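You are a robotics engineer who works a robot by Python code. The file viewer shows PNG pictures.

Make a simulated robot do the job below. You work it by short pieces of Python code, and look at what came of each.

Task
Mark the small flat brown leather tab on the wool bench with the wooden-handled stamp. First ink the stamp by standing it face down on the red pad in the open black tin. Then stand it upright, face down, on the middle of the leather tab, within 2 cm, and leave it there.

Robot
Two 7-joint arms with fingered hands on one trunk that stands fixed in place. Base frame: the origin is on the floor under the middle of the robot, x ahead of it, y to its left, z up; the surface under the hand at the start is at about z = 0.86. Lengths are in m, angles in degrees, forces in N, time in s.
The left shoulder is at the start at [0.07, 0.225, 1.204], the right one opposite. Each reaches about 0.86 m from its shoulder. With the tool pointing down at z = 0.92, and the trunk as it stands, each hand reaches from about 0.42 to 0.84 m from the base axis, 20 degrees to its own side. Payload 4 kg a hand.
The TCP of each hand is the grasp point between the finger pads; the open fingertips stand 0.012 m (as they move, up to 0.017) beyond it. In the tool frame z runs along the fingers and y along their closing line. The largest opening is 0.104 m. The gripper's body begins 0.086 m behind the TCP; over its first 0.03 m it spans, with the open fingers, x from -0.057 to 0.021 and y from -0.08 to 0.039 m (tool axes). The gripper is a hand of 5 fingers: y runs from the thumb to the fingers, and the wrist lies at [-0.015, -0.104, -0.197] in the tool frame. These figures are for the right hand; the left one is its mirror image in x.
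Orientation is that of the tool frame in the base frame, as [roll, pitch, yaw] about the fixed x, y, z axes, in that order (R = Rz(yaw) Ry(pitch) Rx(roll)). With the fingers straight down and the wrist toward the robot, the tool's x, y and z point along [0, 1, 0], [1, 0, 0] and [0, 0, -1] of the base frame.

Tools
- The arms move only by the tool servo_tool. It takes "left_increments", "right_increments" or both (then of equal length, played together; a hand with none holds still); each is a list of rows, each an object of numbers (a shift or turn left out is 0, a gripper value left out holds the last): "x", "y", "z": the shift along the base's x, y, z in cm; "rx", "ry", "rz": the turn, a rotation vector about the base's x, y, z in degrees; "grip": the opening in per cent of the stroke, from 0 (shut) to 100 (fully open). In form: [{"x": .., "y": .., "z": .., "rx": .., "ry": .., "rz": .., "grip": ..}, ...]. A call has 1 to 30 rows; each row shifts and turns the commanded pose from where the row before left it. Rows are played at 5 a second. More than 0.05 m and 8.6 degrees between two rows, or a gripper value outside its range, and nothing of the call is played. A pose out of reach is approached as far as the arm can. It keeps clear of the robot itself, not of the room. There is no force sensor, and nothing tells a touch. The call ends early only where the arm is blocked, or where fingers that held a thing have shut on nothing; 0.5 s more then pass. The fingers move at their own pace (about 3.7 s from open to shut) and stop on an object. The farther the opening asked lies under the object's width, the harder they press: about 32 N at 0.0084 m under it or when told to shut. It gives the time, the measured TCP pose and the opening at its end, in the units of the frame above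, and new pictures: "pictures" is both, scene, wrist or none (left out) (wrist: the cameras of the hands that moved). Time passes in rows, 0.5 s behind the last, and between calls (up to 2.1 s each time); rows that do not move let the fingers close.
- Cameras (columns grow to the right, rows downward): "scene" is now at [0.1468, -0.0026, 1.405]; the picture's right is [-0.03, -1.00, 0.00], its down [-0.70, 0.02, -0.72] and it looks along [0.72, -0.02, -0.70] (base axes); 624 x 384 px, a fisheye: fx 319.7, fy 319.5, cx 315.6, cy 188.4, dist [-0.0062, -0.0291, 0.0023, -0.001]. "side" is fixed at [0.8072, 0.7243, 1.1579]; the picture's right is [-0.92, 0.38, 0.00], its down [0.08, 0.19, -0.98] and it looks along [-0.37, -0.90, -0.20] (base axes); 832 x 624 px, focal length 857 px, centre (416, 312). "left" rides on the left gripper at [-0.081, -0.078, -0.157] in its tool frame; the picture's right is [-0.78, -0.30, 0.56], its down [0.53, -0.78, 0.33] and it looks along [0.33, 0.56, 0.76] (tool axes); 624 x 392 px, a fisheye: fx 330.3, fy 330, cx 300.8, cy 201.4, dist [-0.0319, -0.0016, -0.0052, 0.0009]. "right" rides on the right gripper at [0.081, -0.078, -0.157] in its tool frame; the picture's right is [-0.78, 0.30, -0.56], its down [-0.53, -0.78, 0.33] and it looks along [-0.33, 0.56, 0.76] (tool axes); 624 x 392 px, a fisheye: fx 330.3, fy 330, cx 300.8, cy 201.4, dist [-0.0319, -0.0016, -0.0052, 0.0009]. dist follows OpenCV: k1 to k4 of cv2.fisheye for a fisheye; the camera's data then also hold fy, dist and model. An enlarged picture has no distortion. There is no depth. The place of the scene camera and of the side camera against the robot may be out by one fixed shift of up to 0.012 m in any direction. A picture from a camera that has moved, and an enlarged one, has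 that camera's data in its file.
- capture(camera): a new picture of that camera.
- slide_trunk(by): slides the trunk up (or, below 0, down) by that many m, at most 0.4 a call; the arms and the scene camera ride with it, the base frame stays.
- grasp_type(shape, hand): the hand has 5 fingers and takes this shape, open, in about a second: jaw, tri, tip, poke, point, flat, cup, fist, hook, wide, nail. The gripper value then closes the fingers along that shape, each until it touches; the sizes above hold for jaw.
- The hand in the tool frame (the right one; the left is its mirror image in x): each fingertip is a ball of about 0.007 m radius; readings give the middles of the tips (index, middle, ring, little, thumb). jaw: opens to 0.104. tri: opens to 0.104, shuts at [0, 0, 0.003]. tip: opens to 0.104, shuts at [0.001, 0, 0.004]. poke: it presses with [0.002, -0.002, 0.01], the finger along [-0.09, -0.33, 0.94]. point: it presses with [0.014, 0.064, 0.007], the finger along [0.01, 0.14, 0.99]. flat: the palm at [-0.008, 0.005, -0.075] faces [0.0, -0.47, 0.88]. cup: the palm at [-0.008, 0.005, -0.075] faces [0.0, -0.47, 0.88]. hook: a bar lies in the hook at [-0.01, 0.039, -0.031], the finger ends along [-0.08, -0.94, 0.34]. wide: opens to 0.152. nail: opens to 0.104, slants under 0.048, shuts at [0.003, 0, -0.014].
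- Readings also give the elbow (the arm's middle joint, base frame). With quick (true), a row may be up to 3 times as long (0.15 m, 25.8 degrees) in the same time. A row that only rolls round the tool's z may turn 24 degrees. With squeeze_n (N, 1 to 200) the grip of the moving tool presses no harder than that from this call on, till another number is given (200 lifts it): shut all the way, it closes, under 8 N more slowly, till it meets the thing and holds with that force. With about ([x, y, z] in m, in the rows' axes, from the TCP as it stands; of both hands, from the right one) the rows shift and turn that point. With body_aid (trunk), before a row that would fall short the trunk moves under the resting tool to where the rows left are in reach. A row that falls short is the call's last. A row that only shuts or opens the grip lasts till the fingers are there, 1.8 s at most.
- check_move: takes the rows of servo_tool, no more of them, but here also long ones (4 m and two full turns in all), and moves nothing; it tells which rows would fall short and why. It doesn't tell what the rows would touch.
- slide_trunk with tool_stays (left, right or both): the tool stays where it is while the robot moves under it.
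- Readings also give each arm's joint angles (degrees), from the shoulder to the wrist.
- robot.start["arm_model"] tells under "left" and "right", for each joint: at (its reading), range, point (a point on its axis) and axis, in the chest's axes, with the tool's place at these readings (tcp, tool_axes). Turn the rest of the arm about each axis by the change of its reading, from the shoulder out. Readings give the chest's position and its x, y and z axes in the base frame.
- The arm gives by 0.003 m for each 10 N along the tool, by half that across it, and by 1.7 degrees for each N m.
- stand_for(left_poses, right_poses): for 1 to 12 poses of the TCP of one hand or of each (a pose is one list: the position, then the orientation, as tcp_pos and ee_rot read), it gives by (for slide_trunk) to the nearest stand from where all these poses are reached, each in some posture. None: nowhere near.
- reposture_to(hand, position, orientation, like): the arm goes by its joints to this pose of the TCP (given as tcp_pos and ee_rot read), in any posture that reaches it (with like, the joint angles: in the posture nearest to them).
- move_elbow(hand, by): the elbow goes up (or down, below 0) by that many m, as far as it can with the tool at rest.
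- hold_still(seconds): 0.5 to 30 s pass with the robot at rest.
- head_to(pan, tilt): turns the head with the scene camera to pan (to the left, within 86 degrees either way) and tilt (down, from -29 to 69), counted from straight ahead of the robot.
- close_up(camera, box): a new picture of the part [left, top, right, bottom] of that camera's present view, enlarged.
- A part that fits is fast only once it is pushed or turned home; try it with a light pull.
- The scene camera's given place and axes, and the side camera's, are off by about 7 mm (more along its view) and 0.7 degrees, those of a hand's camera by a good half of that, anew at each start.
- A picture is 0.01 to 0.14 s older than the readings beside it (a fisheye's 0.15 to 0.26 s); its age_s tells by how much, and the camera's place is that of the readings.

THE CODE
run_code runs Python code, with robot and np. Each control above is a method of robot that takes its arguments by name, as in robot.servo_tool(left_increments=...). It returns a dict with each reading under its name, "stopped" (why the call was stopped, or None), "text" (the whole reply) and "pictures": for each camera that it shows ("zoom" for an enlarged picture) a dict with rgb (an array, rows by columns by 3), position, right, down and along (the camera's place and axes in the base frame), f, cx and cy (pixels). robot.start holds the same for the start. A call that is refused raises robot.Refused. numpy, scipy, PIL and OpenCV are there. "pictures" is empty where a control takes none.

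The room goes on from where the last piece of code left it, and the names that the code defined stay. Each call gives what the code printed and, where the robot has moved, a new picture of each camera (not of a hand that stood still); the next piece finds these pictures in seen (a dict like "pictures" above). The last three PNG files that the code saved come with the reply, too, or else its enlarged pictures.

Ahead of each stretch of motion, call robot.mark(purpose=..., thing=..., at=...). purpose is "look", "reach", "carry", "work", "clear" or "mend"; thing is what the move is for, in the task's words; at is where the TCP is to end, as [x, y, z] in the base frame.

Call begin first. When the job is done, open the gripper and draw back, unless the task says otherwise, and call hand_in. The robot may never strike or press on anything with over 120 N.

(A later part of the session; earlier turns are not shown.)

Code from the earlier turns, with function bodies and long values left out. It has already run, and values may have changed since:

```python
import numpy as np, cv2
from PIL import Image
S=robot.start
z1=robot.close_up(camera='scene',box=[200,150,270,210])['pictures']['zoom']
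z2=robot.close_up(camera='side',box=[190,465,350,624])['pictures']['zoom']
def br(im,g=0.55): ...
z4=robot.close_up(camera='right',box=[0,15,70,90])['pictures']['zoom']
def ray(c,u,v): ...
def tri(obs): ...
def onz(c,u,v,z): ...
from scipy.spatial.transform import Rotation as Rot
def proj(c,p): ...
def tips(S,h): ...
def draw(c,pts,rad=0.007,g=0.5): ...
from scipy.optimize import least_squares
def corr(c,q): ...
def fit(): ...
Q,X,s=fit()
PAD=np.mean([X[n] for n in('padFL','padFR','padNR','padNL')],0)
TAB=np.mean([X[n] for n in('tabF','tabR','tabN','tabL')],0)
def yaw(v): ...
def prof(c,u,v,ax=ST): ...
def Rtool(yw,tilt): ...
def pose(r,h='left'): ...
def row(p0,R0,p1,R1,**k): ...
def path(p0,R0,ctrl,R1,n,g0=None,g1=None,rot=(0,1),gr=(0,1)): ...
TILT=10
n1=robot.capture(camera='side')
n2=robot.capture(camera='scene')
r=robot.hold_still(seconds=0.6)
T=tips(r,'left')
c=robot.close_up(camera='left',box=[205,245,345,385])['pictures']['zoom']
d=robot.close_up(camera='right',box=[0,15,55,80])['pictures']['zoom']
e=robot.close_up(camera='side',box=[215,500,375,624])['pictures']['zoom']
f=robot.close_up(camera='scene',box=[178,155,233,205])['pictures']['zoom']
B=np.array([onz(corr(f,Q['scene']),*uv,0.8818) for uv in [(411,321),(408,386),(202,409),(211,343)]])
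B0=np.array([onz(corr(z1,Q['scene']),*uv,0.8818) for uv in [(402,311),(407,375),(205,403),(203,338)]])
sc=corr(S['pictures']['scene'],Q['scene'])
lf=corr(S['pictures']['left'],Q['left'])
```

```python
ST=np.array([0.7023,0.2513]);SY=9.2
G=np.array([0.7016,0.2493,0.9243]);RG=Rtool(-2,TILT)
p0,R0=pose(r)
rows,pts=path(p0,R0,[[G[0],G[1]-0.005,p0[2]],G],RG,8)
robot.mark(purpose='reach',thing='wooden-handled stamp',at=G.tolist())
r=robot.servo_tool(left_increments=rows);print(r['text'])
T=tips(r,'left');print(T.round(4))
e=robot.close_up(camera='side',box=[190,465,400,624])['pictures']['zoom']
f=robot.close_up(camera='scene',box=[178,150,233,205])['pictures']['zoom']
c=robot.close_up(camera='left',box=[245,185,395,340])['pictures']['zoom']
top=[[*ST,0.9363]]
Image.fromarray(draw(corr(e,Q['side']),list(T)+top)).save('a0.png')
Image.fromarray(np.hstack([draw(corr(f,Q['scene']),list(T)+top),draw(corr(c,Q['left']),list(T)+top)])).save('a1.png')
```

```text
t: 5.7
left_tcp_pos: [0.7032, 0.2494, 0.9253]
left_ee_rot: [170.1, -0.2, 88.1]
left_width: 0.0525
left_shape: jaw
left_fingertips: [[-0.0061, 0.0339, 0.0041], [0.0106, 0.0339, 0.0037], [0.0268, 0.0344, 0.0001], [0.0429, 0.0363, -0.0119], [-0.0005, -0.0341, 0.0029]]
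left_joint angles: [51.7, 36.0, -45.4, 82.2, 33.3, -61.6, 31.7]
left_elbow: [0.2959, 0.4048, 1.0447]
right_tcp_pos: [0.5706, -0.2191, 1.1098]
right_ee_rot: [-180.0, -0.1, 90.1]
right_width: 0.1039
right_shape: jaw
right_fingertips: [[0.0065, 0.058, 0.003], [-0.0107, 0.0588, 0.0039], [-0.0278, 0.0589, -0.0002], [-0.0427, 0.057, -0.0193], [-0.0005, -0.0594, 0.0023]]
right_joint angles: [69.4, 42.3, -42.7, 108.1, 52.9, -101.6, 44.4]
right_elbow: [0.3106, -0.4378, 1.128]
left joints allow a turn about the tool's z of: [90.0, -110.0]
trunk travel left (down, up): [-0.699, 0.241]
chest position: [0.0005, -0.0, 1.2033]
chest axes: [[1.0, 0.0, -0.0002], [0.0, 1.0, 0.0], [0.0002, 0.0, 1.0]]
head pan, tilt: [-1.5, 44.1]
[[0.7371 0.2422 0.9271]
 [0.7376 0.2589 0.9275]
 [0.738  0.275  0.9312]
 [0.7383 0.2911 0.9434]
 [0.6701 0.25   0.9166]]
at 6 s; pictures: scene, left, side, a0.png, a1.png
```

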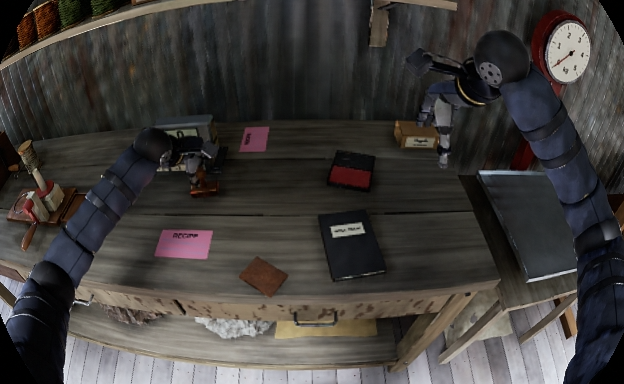

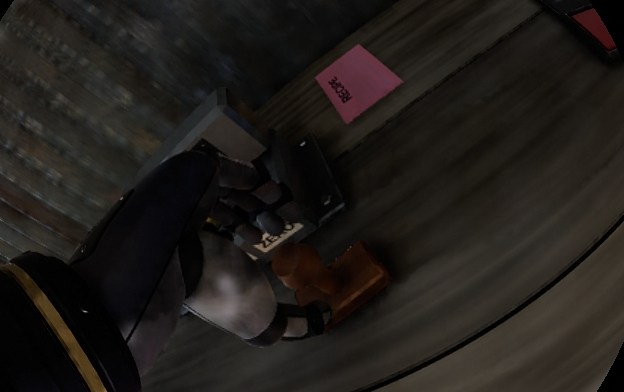

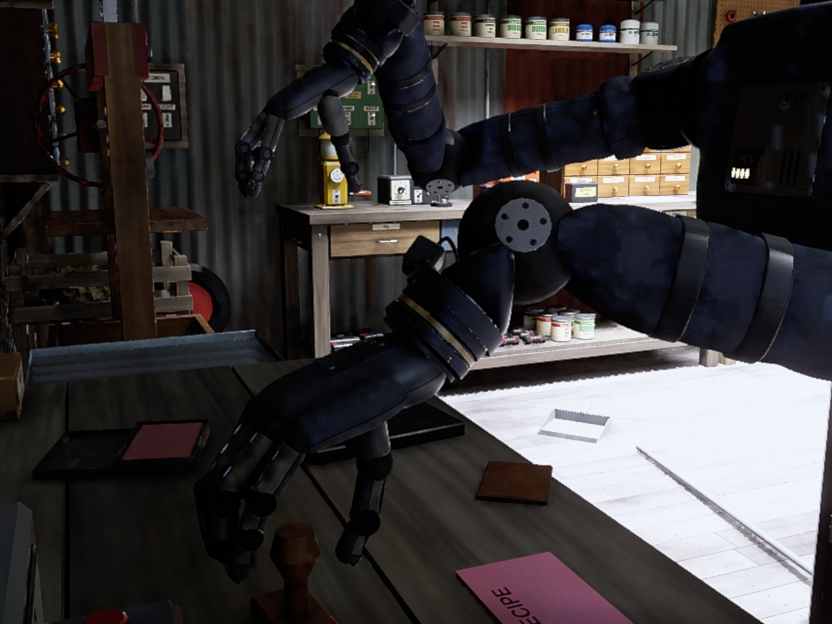

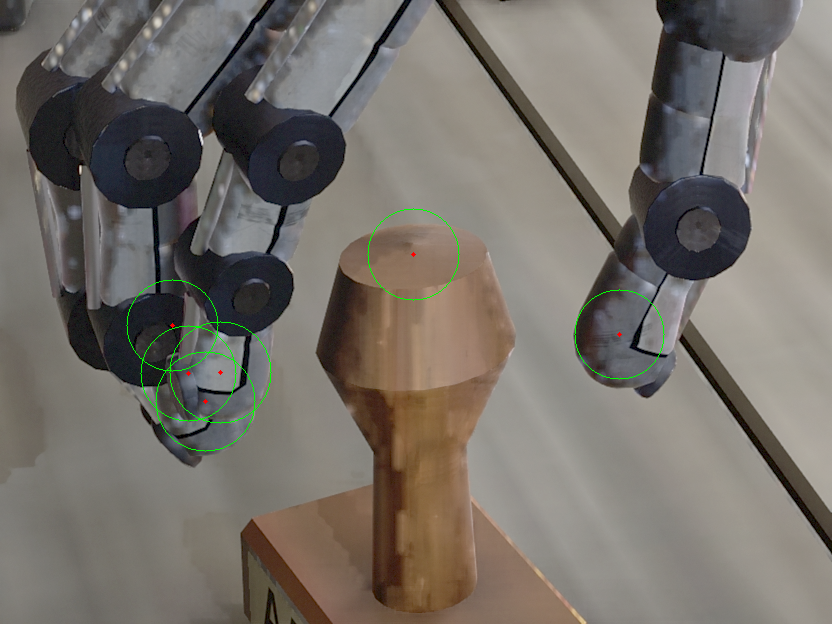

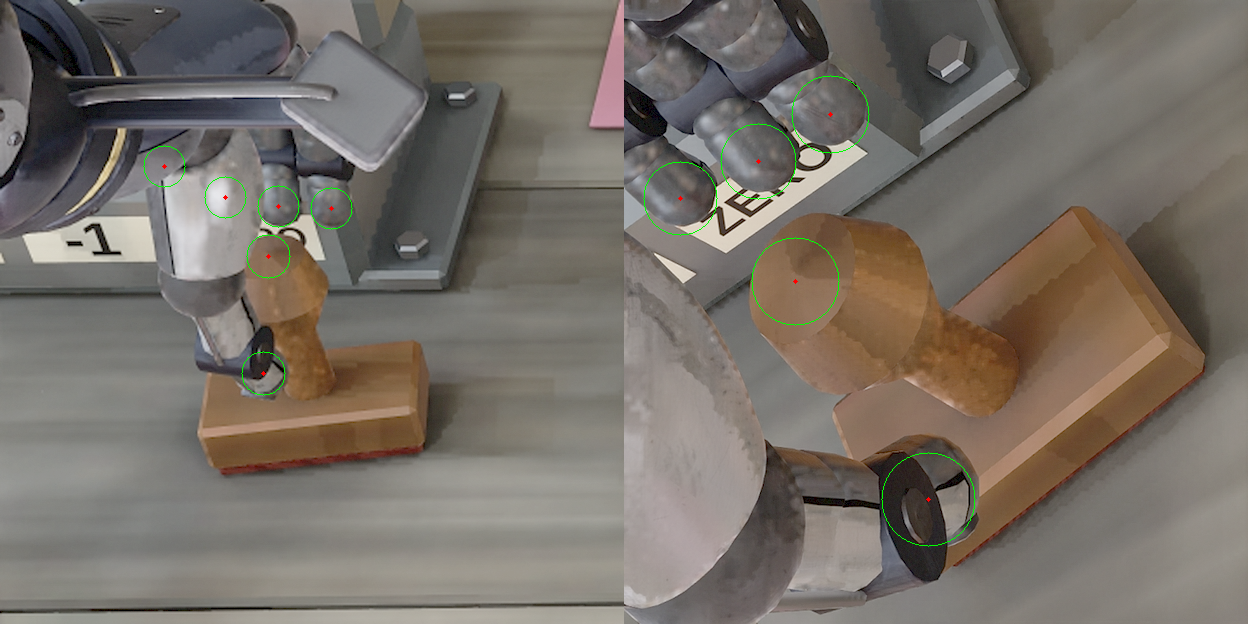

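```python
r=robot.servo_tool(left_increments=[dict(x=-0.15,z=-0.05,grip=42),dict(grip=0)],squeeze_n=15);print(r['text'])
T=tips(r,'left');print(T.round(4))
e=robot.close_up(camera='side',box=[190,465,400,624])['pictures']['zoom']
f=robot.close_up(camera='scene',box=[178,150,233,205])['pictures']['zoom']
c=robot.close_up(camera='left',box=[245,185,395,340])['pictures']['zoom']
Image.fromarray(draw(corr(e,Q['side']),list(T)+top)).save('a0.png')
Image.fromarray(np.hstack([draw(corr(f,Q['scene']),list(T)+top),draw(corr(c,Q['left']),list(T)+top)])).save('a1.png')
rg=r;cg=c
```

```text
t: 8.0
left_tcp_pos: [0.7014, 0.2485, 0.9241]
left_ee_rot: [170.0, -0.1, 87.9]
left_width: 0.0212
left_shape: jaw
left_fingertips: [[-0.0061, 0.018, 0.0033], [0.0105, 0.0183, 0.0042], [0.0266, 0.0114, -0.0005], [0.0426, 0.0122, -0.012], [0.0, -0.019, 0.0027]]
left_joint angles: [51.5, 36.1, -45.4, 82.6, 33.2, -61.7, 31.9]
left_elbow: [0.2925, 0.4078, 1.042]
right_tcp_pos: [0.5704, -0.2192, 1.1098]
right_ee_rot: [-180.0, -0.1, 90.1]
right_width: 0.1039
right_shape: jaw
right_fingertips: [[0.0065, 0.058, 0.003], [-0.0107, 0.0588, 0.0039], [-0.0278, 0.0589, -0.0002], [-0.0427, 0.057, -0.0193], [-0.0005, -0.0594, 0.0023]]
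right_joint angles: [69.4, 42.3, -42.7, 108.1, 52.9, -101.6, 44.4]
right_elbow: [0.3106, -0.4378, 1.128]
left joints allow a turn about the tool's z of: [90.0, -120.0]
trunk travel left (down, up): [-0.699, 0.241]
chest position: [0.0004, -0.0001, 1.2033]
chest axes: [[1.0, 0.0, -0.0001], [0.0, 1.0, 0.0001], [0.0001, -0.0001, 1.0]]
head pan, tilt: [-1.5, 44.1]
[[0.7195 0.2417 0.924 ]
 [0.7205 0.2583 0.9232]
 [0.7135 0.2747 0.9266]
 [0.7129 0.2907 0.9381]
 [0.6832 0.2492 0.9181]]
at 8 s; pictures: scene, left, side, a0.png, a1.png
```

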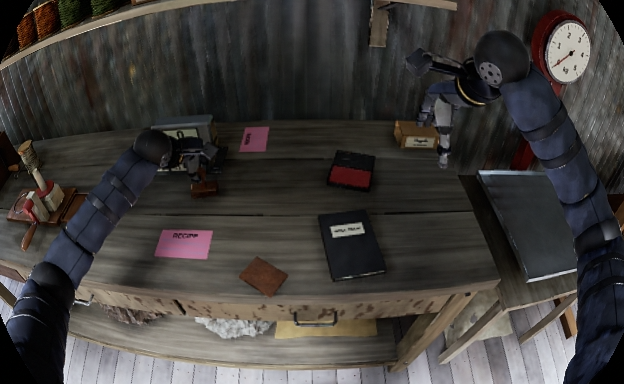

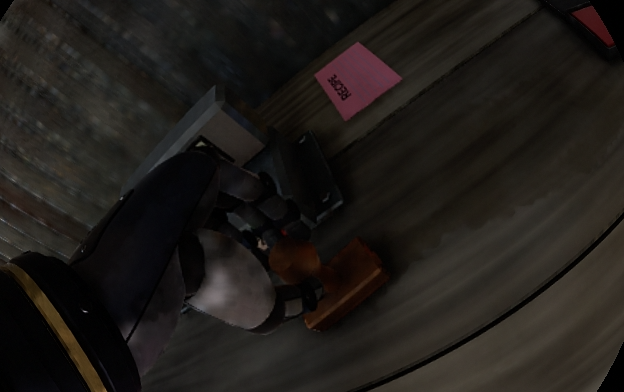

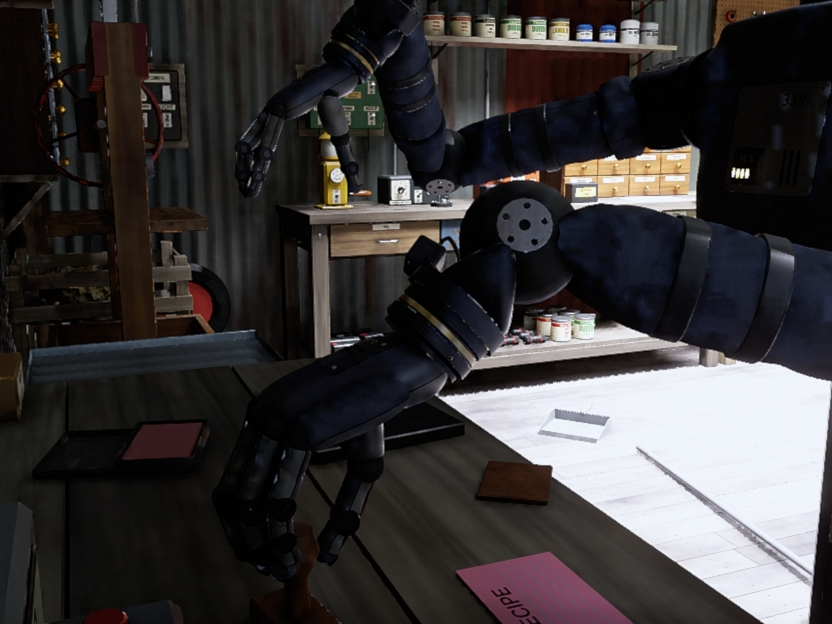

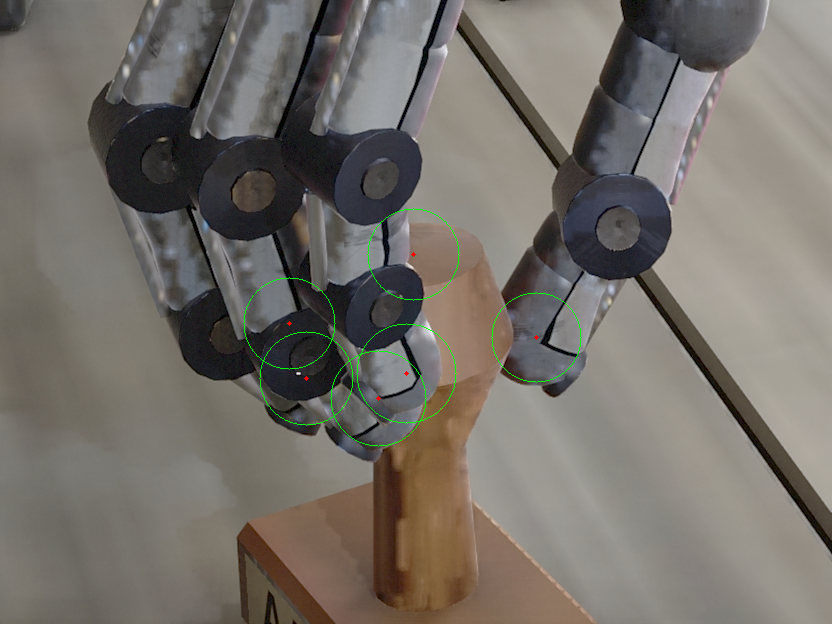

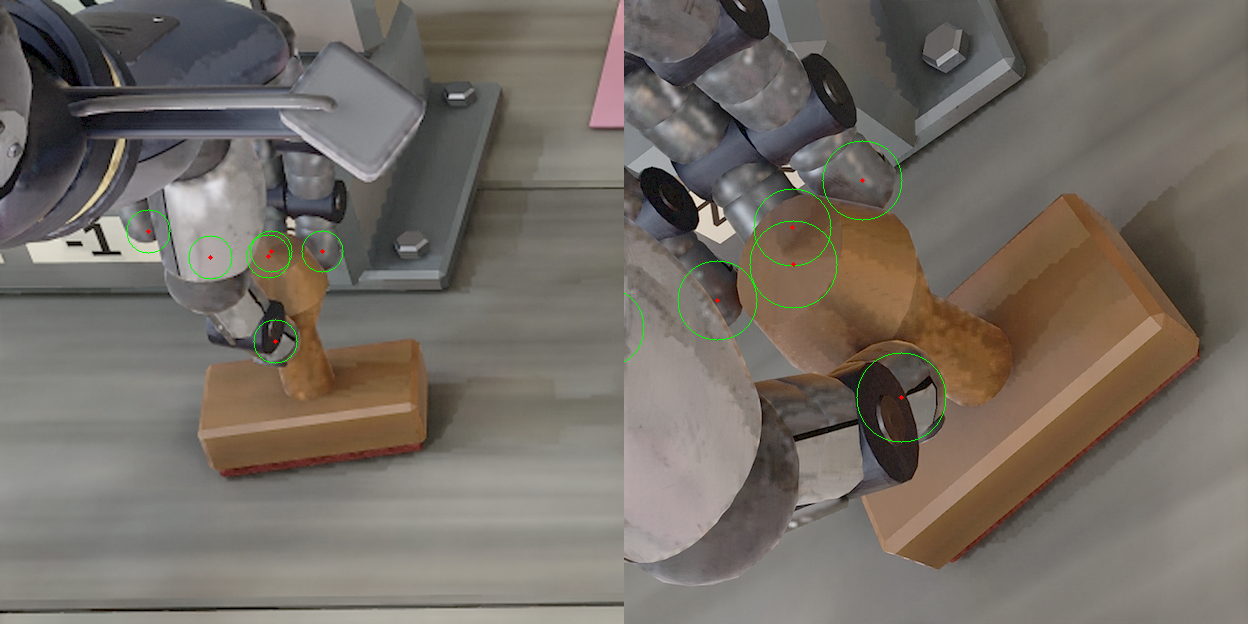

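```python
p0,R0=pose(r)
RP=Rtool(-28,TILT);GP=np.array([0.7412,-0.1173,0.9364]);hov=GP+[0,0,0.018]
rows,pts=path(p0,R0,[p0+[0,0,0.06],p0+[0,0,0.08],hov+[0,0,0.045],hov+[0,0,0.035],hov],RP,22,rot=(.12,.88))
print(pts.round(3))
ck=robot.check_move(left_increments=rows+[dict(z=-2.2)])['text'];print(ck)
if 'every row is in reach' in ck:
    robot.mark(purpose='carry',thing='stamp to the red pad in the open black tin',at=GP.tolist())
    r=robot.servo_tool(left_increments=rows);print(r['text'])
    T=tips(r,'left')
    e=robot.close_up(camera='side',box=[85,345,245,480])['pictures']['zoom']
    f=robot.close_up(camera='scene',box=[320,140,380,198])['pictures']['zoom']
    c=robot.close_up(camera='left',box=[245,185,420,360])['pictures']['zoom']
    d=robot.close_up(camera='right',box=[125,85,240,200])['pictures']['zoom']
    Image.fromarray(draw(corr(e,Q['side']),list(T))).save('a0.png')
    Image.fromarray(np.hstack([draw(corr(f,Q['scene']),list(T)),draw(corr(c,Q['left']),list(T))])).save('a1.png')
    Image.fromarray(br(d['rgb'])).save('a2.png')
```

```text
[[ 0.701  0.248  0.927]
 [ 0.701  0.248  0.934]
 [ 0.702  0.247  0.945]
 [ 0.702  0.24   0.959]
 [ 0.704  0.226  0.97 ]
 [ 0.706  0.206  0.978]
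 [ 0.709  0.183  0.983]
 [ 0.711  0.158  0.987]
 [ 0.714  0.131  0.99 ]
 [ 0.717  0.103  0.992]
 [ 0.72   0.075  0.993]
 [ 0.723  0.046  0.993]
 [ 0.726  0.018  0.993]
 [ 0.729 -0.009  0.992]
 [ 0.732 -0.034  0.991]
 [ 0.735 -0.058  0.988]
 [ 0.737 -0.079  0.985]
 [ 0.739 -0.097  0.98 ]
 [ 0.74  -0.11   0.974]
 [ 0.741 -0.117  0.964]
 [ 0.741 -0.117  0.957]
 [ 0.741 -0.117  0.954]]
every row is in reach
left fingertips at the last pose, as now bent (base frame): [[0.754, -0.131, 0.932], [0.762, -0.116, 0.932], [0.763, -0.099, 0.934], [0.769, -0.085, 0.946], [0.724, -0.109, 0.926]]
t: 12.7
left_tcp_pos: [0.7409, -0.1179, 0.9527]
left_ee_rot: [169.8, -0.1, 62.3]
left_width: 0.0217
left_shape: jaw
left_fingertips: [[-0.0061, 0.0173, 0.0039], [0.0103, 0.017, 0.0041], [0.0266, 0.0114, -0.0005], [0.0426, 0.0122, -0.012], [0.0009, -0.0195, 0.0024]]
left_joint angles: [76.5, -8.6, -72.3, 36.5, 50.5, -45.5, 21.5]
left_elbow: [0.3857, 0.1559, 1.1351]
right_tcp_pos: [0.5706, -0.2193, 1.1096]
right_ee_rot: [-180.0, -0.1, 90.1]
right_width: 0.1039
right_shape: jaw
right_fingertips: [[0.0065, 0.058, 0.003], [-0.0107, 0.0588, 0.0039], [-0.0278, 0.0589, -0.0002], [-0.0427, 0.057, -0.0193], [-0.0005, -0.0594, 0.0023]]
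right_joint angles: [69.4, 42.3, -42.7, 108.1, 52.9, -101.6, 44.4]
right_elbow: [0.3106, -0.4378, 1.128]
left joints allow a turn about the tool's z of: [20.0, -30.0]
trunk travel left (down, up): [-0.699, 0.241]
chest position: [0.0006, -0.0001, 1.2033]
chest axes: [[1.0, 0.0, -0.0003], [0.0, 1.0, 0.0001], [0.0003, -0.0001, 1.0]]
head pan, tilt: [-1.5, 44.1]
at 13 s; pictures: scene, left, side, a0.png, a1.png, a2.png
```

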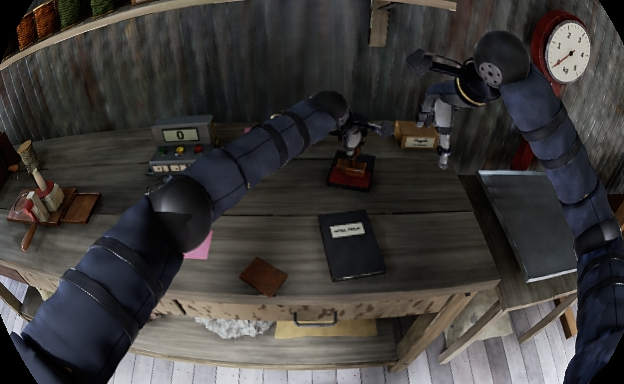

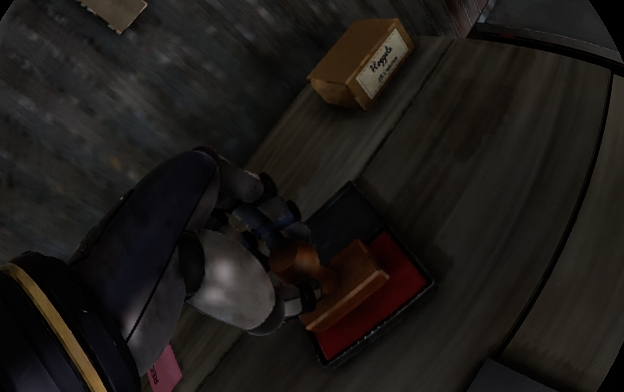

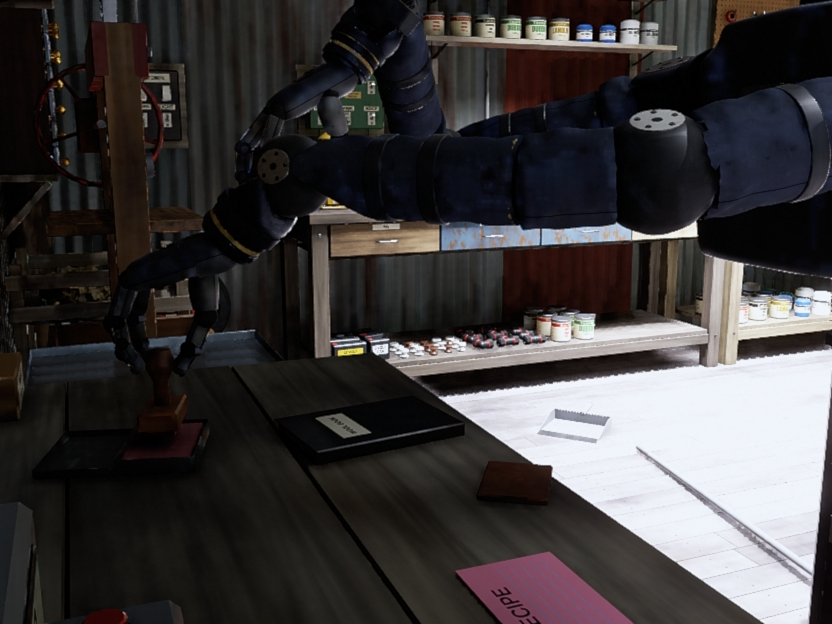

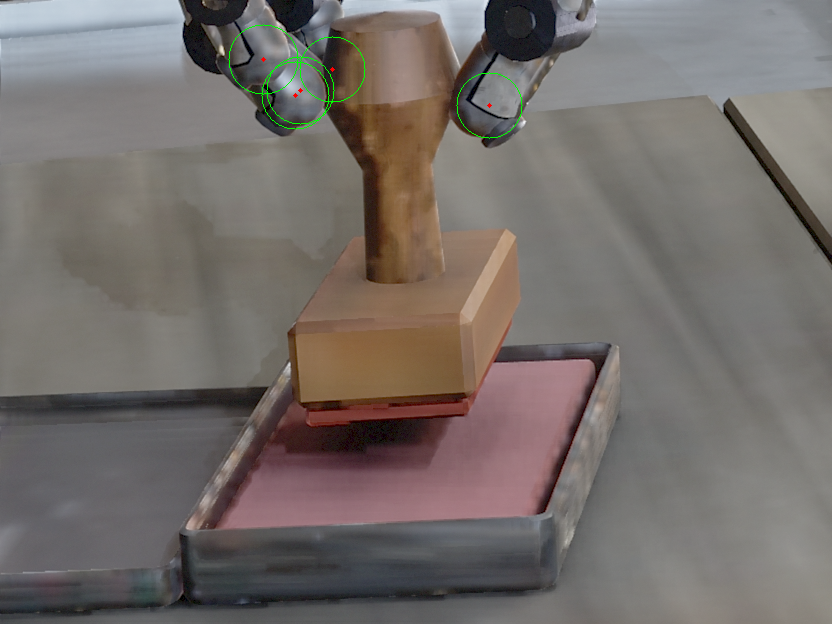

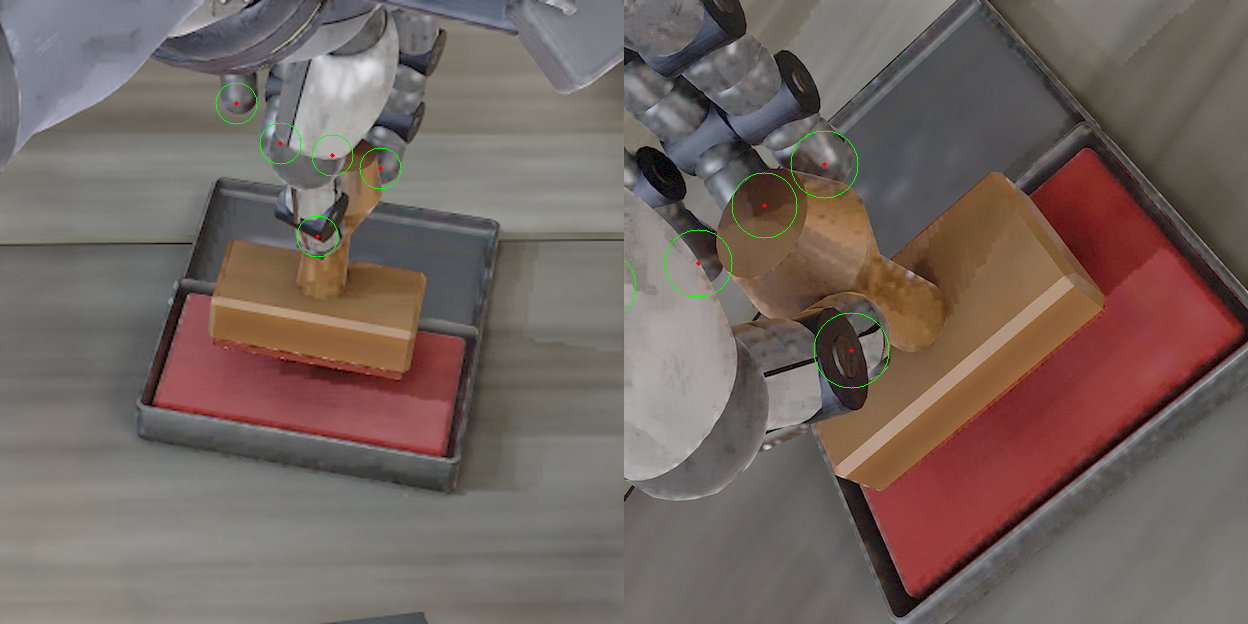

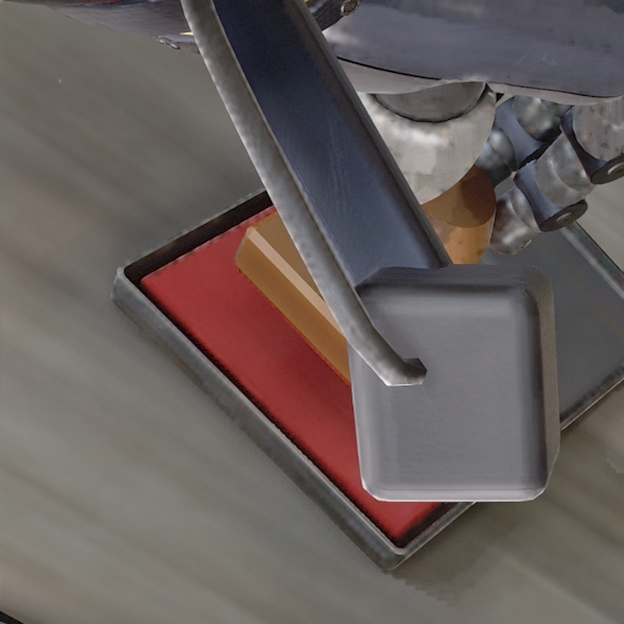

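```python
hx,hy,hz=0.0158,0.0322,0.0207
M={'NL':[-hx,hy,hz],'NR':[-hx,-hy,hz],'FR':[hx,-hy,hz],'FL':[hx,hy,hz],'top':[0,0,0.0752],'rNL':[-0.0152,0.0318,0],'rNR':[-0.0152,-0.0318,0],'rFL':[0.0152,0.0318,0]}
def fitstamp(obs,x0):
    def res(x):
        R=Rot.from_euler('xyz',x[3:],degrees=True);o=[]
        for cn,pic,dd in obs:
            cc=corr(pic,Q[cn])
            for k,uv in dd.items():
                p,dv=ray(cc,*uv);o+=list(np.cross(x[:3]+R.apply(M[k])-p,dv)*1000)
        return o
    s=least_squares(res,x0,x_scale=[.001]*3+[1]*3);print('face centre',s.x[:3].round(4),'rpy',s.x[3:].round(1),'rms mm',np.sqrt(np.mean(s.fun**2)).round(2));return s.x
fitstamp([('scene',z1,dict(NL=(205,403),FL=(203,338),FR=(402,311),NR=(407,375),top=(276,228),rNL=(218,447))),('side',z2,dict(NL=(567,423),FL=(389,475),FR=(249,322),top=(391,76),rNL=(568,539),rFL=(394,596)))],[.7,.17,.86,0,0,10])
xs=fitstamp([('scene',f,dict(NL=(217,296),NR=(409,330),FR=(420,273),FL=(232,241),rNL=(215,345),rNR=(401,380))),
 ('side',e,dict(NL=(459,313),NR=(506,230),FR=(355,238),FL=(299,322),rNL=(466,414),rFL=(307,426),top=(385,22))),
 ('left',c,dict(FR=(367,174),NR=(437,276),NL=(212,466)))],[.74,-.11,.89,0,0,-15])
print(PAD,[onz(corr(f,Q['scene']),*uv,0.8735) for uv in [(188,294),(465,337),(446,451),(154,402)]])
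```

```text
face centre [0.7049 0.177  0.8609] rpy [ 0.1 -0.  10.9] rms mm 0.22
face centre [ 0.7431 -0.1141  0.8902] rpy [  1.2   1.1 -14.5] rms mm 0.47
[ 0.74342768 -0.11560885  0.87346906] [array([ 0.7844, -0.0752,  0.8735]), array([ 0.7598, -0.1711,  0.8735]), array([ 0.7019, -0.1558,  0.8735]), array([ 0.7273, -0.0596,  0.8735])]
at 13 s; pictures: none, as the robot has not moved
```

```python
def place_pose(r,xs,face,yw):
    p0,R0=pose(r);dR=Rot.from_euler('z',yw,degrees=True)*Rot.from_euler('xyz',xs[3:],degrees=True).inv()
    return np.array(face)+dR.apply(p0-xs[:3]),dR*R0
p0,R0=pose(r)
p1,R1=place_pose(r,xs,PAD+[0,0,-0.002],-15.0);print(p1,R1.as_euler('xyz',degrees=True))
rows,pts=path(p0,R0,[p1],R1,5,rot=(0,.7))
robot.mark(purpose='work',thing='ink the stamp on the red pad',at=p1.tolist())
r=robot.servo_tool(left_increments=rows);print(r['text'])
T=tips(r,'left')
e=robot.close_up(camera='side',box=[85,355,245,480])['pictures']['zoom']
f=robot.close_up(camera='scene',box=[320,140,380,198])['pictures']['zoom']
c=robot.close_up(camera='left',box=[245,185,420,360])['pictures']['zoom']
Image.fromarray(draw(corr(e,Q['side']),list(T))).save('a0.png')
Image.fromarray(np.hstack([draw(corr(f,Q['scene']),list(T)),draw(corr(c,Q['left']),list(T))])).save('a1.png')
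```

```text
[ 0.74032718 -0.11780859  0.93404617] [168.40948209   0.79432949  61.77914347]
t: 14.2
left_tcp_pos: [0.7401, -0.1178, 0.9381]
left_ee_rot: [168.5, 0.9, 61.8]
left_width: 0.0221
left_shape: jaw
left_fingertips: [[-0.0061, 0.0173, 0.0039], [0.0103, 0.017, 0.0041], [0.0266, 0.0114, -0.0005], [0.0426, 0.0122, -0.012], [0.0009, -0.0195, 0.0024]]
left_joint angles: [77.7, -6.7, -82.2, 37.9, 57.5, -39.9, 25.2]
left_elbow: [0.3882, 0.1672, 1.1363]
right_tcp_pos: [0.5701, -0.2194, 1.11]
right_ee_rot: [-180.0, -0.1, 90.1]
right_width: 0.1039
right_shape: jaw
right_fingertips: [[0.0065, 0.058, 0.003], [-0.0107, 0.0588, 0.0039], [-0.0278, 0.0589, -0.0002], [-0.0427, 0.057, -0.0193], [-0.0005, -0.0594, 0.0023]]
right_joint angles: [69.4, 42.3, -42.7, 108.1, 52.9, -101.6, 44.4]
right_elbow: [0.3106, -0.4378, 1.128]
left joints allow a turn about the tool's z of: [10.0, -40.0]
trunk travel left (down, up): [-0.699, 0.241]
chest position: [-0.0, -0.0002, 1.2034]
chest axes: [[1.0, 0.0, 0.0003], [0.0, 1.0, 0.0001], [-0.0003, -0.0001, 1.0]]
head pan, tilt: [-1.5, 44.1]
at 14 s; pictures: scene, left, side, a0.png, a1.png
```

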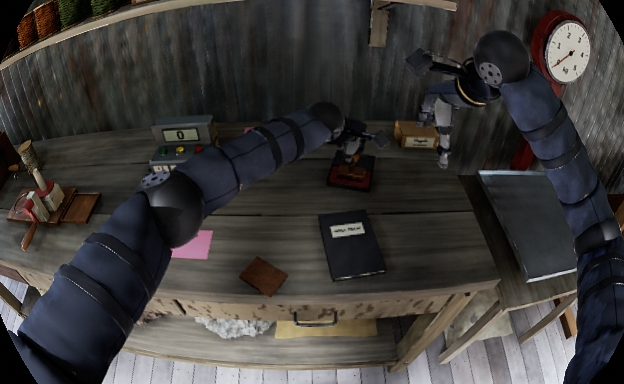

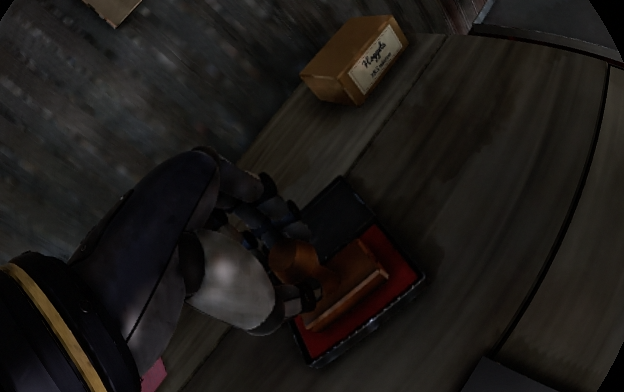

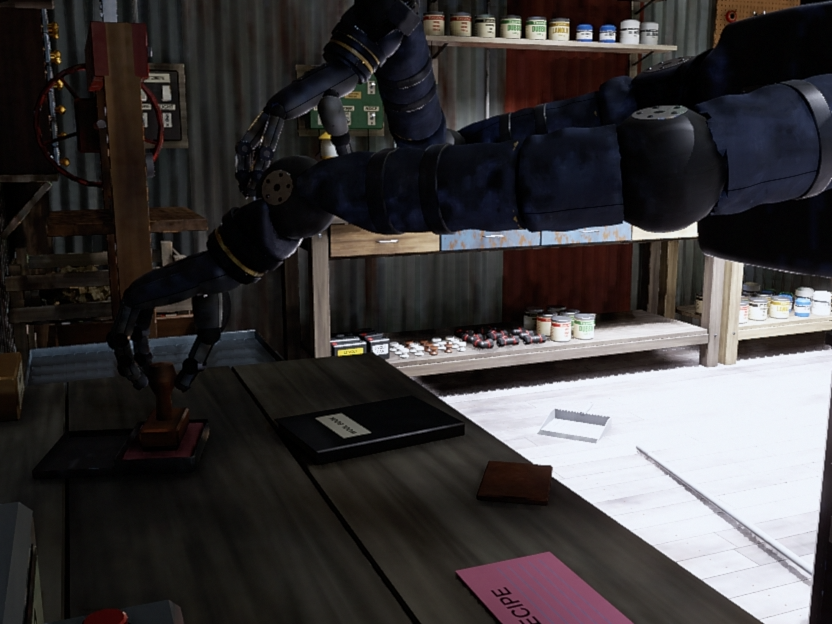

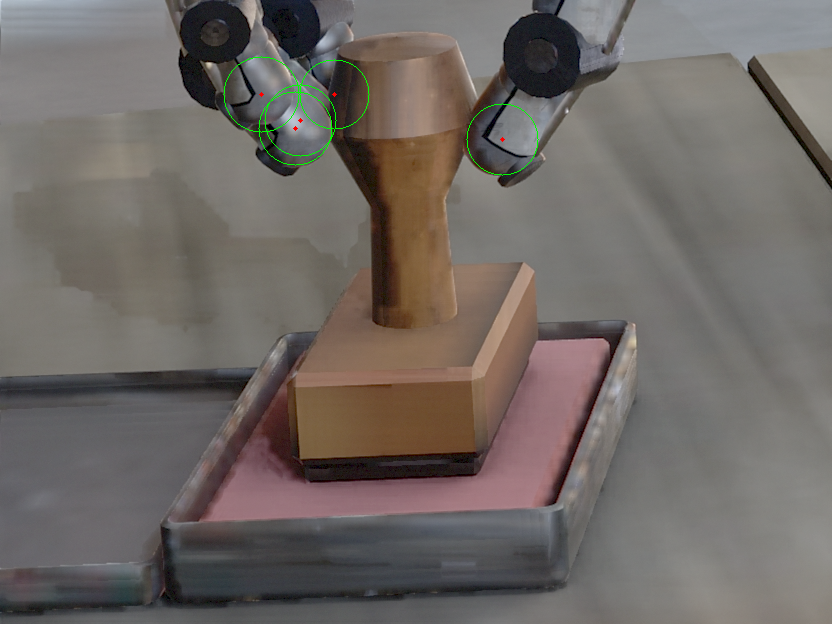

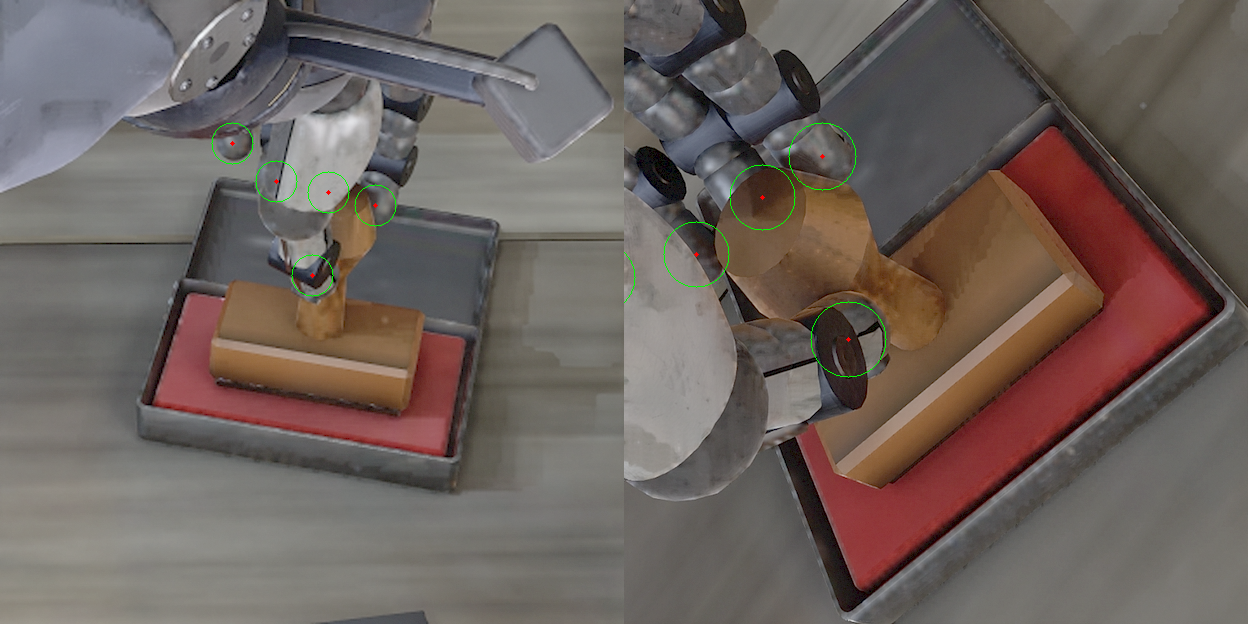

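```python
xs=fitstamp([('scene',f,dict(NL=(216,336),NR=(407,370),FR=(418,310),FL=(231,281),rNL=(216,384),rNR=(399,416))),
 ('side',e,dict(NL=(472,366),NR=(523,263),FR=(362,268),FL=(298,373),rNL=(476,474),rFL=(307,481),top=(397,46))),
 ('left',c,dict(FR=(366,171),NR=(437,274),NL=(212,464)))],[.74,-.11,.88,0,0,-15])
e2=robot.close_up(camera='side',box=[110,400,220,470])['pictures']['zoom']
tt=robot.close_up(camera='scene',box=[230,245,298,305])['pictures']['zoom']
Image.fromarray(br(e2['rgb'],0.4)).save('a0.png')
Image.fromarray(draw(corr(tt,Q['scene']),[X[n] for n in('tabF','tabR','tabN','tabL')]+[TAB],0.001)).save('a1.png')
p1,R1=place_pose(r,xs,TAB,-33.7);print(p1,R1.as_euler('xyz',degrees=True))
p0,R0=pose(r);hov=p1+[0,0,0.016]
rows,pts=path(p0,R0,[p0+[0,0,0.05],p0+[0,0,0.07],hov+[0,0,0.06],hov+[0,0,0.04],hov],R1,20,rot=(.15,.9))
print(pts.round(3))
print(robot.check_move(left_increments=rows+[dict(z=-1.9)])['text'])
```

```text
face centre [ 0.7418 -0.1155  0.8753] rpy [ -0.2   0.1 -15.2] rms mm 0.37
[0.46007136 0.08079664 0.92890777] [168.44992992   0.71951946  43.29310426]
[[ 0.74  -0.118  0.941]
 [ 0.74  -0.118  0.949]
 [ 0.737 -0.116  0.962]
 [ 0.728 -0.109  0.974]
 [ 0.712 -0.098  0.982]
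 [ 0.694 -0.085  0.988]
 [ 0.673 -0.07   0.992]
 [ 0.65  -0.054  0.994]
 [ 0.627 -0.037  0.996]
 [ 0.602 -0.02   0.996]
 [ 0.578 -0.003  0.996]
 [ 0.555  0.014  0.994]
 [ 0.532  0.03   0.992]
 [ 0.511  0.045  0.989]
 [ 0.492  0.058  0.984]
 [ 0.476  0.069  0.977]
 [ 0.465  0.077  0.968]
 [ 0.461  0.08   0.956]
 [ 0.46   0.081  0.948]
 [ 0.46   0.081  0.945]]
every row is in reach
left fingertips at the last pose, as now bent (base frame): [[0.467, 0.064, 0.923], [0.479, 0.076, 0.924], [0.487, 0.091, 0.926], [0.497, 0.102, 0.937], [0.447, 0.095, 0.918]]
at 14 s; pictures: scene, side, a0.png, a1.png
```

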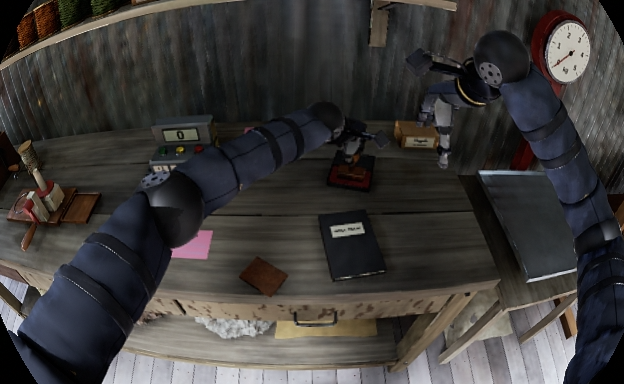

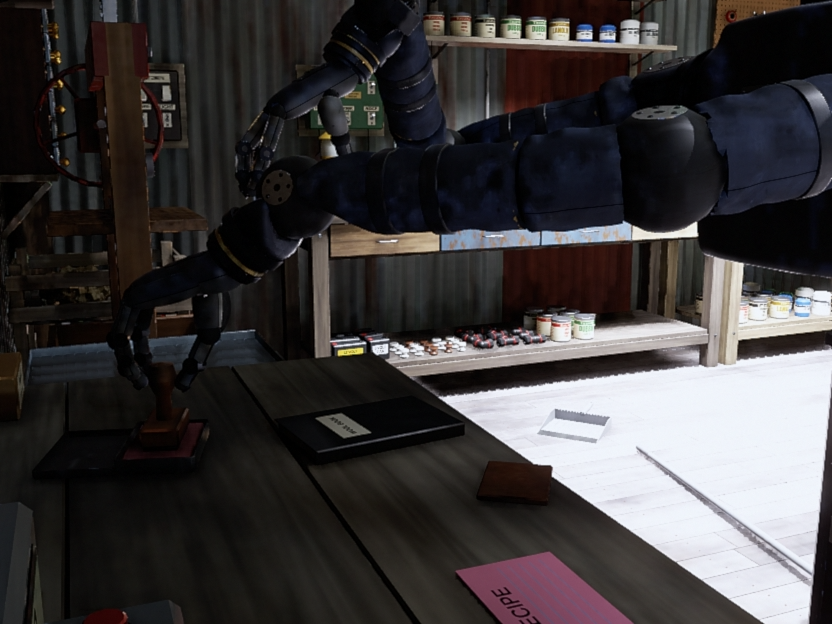

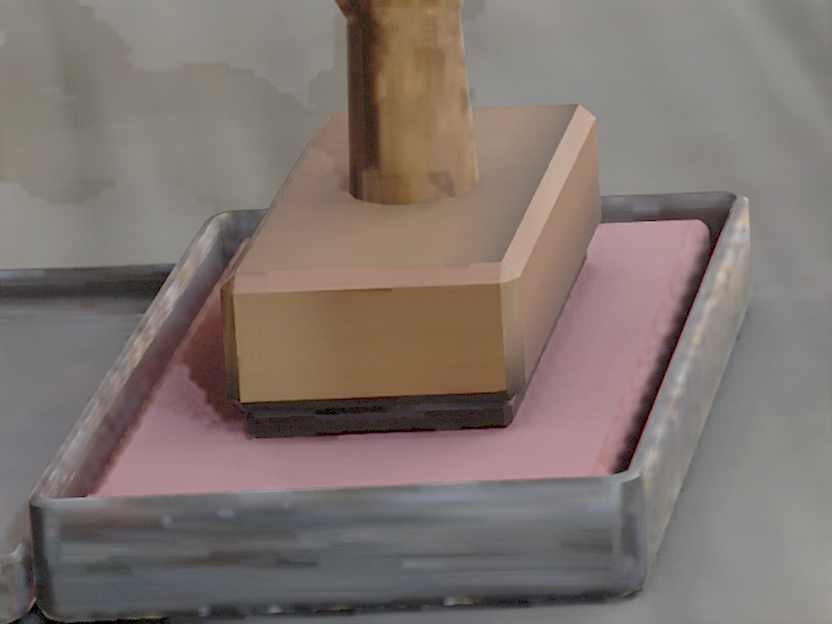

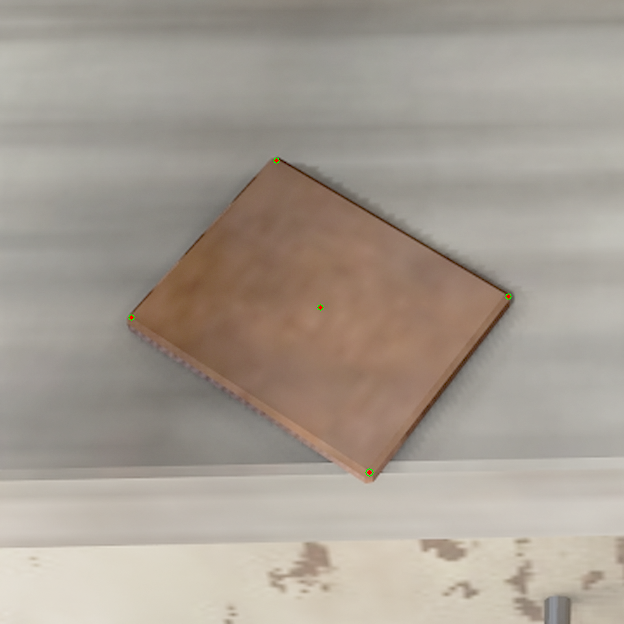

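```python
r=robot.hold_still(seconds=0.8)
p0,R0=pose(r);hov=p1+[0,0,0.018];print(p0)
rows,pts=path(p0,R0,[p0+[0,0,0.05],p0+[0,0,0.07],hov+[0,0,0.06],hov+[0,0,0.04],hov],R1,20,rot=(.15,.9))
robot.mark(purpose='carry',thing='inked stamp to the middle of the leather tab',at=p1.tolist())
r=robot.servo_tool(left_increments=rows);print(r['text'])
T=tips(r,'left')
e=robot.close_up(camera='side',box=[425,375,605,515])['pictures']['zoom']
f=robot.close_up(camera='scene',box=[225,235,298,305])['pictures']['zoom']
c=robot.close_up(camera='left',box=[245,185,420,360])['pictures']['zoom']
TC=[X[n] for n in('tabF','tabR','tabN','tabL')]
Image.fromarray(draw(corr(e,Q['side']),TC,.001)).save('a0.png')
Image.fromarray(np.hstack([draw(corr(f,Q['scene']),TC,.001),draw(corr(c,Q['left']),TC,.001)])).save('a1.png')
```

```text
[ 0.7399 -0.1176  0.9383]
t: 19.2
left_tcp_pos: [0.4604, 0.0814, 0.9451]
left_ee_rot: [168.5, 0.8, 43.1]
left_width: 0.0212
left_shape: jaw
left_fingertips: [[-0.0061, 0.0173, 0.0039], [0.0109, 0.0178, 0.0027], [0.0266, 0.0114, -0.0005], [0.0426, 0.0122, -0.012], [0.0004, -0.0195, 0.0037]]
left_joint angles: [69.6, 55.2, -84.7, 127.6, 47.8, -45.2, 36.8]
left_elbow: [0.2608, 0.487, 1.1352]
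right_tcp_pos: [0.5706, -0.2191, 1.1098]
right_ee_rot: [-180.0, -0.1, 90.1]
right_width: 0.1039
right_shape: jaw
right_fingertips: [[0.0065, 0.058, 0.003], [-0.0107, 0.0588, 0.0039], [-0.0278, 0.0589, -0.0002], [-0.0427, 0.057, -0.0193], [-0.0005, -0.0594, 0.0023]]
right_joint angles: [69.4, 42.3, -42.7, 108.0, 53.0, -101.6, 44.4]
right_elbow: [0.3106, -0.4378, 1.128]
left joints allow a turn about the tool's z of: [210.0, -130.0]
trunk travel left (down, up): [-0.699, 0.241]
chest position: [0.0, -0.0004, 1.2032]
chest axes: [[1.0, 0.0, -0.0002], [0.0, 1.0, 0.0], [0.0002, 0.0, 1.0]]
head pan, tilt: [-1.5, 44.1]
at 19 s; pictures: scene, left, side, a0.png, a1.png
```

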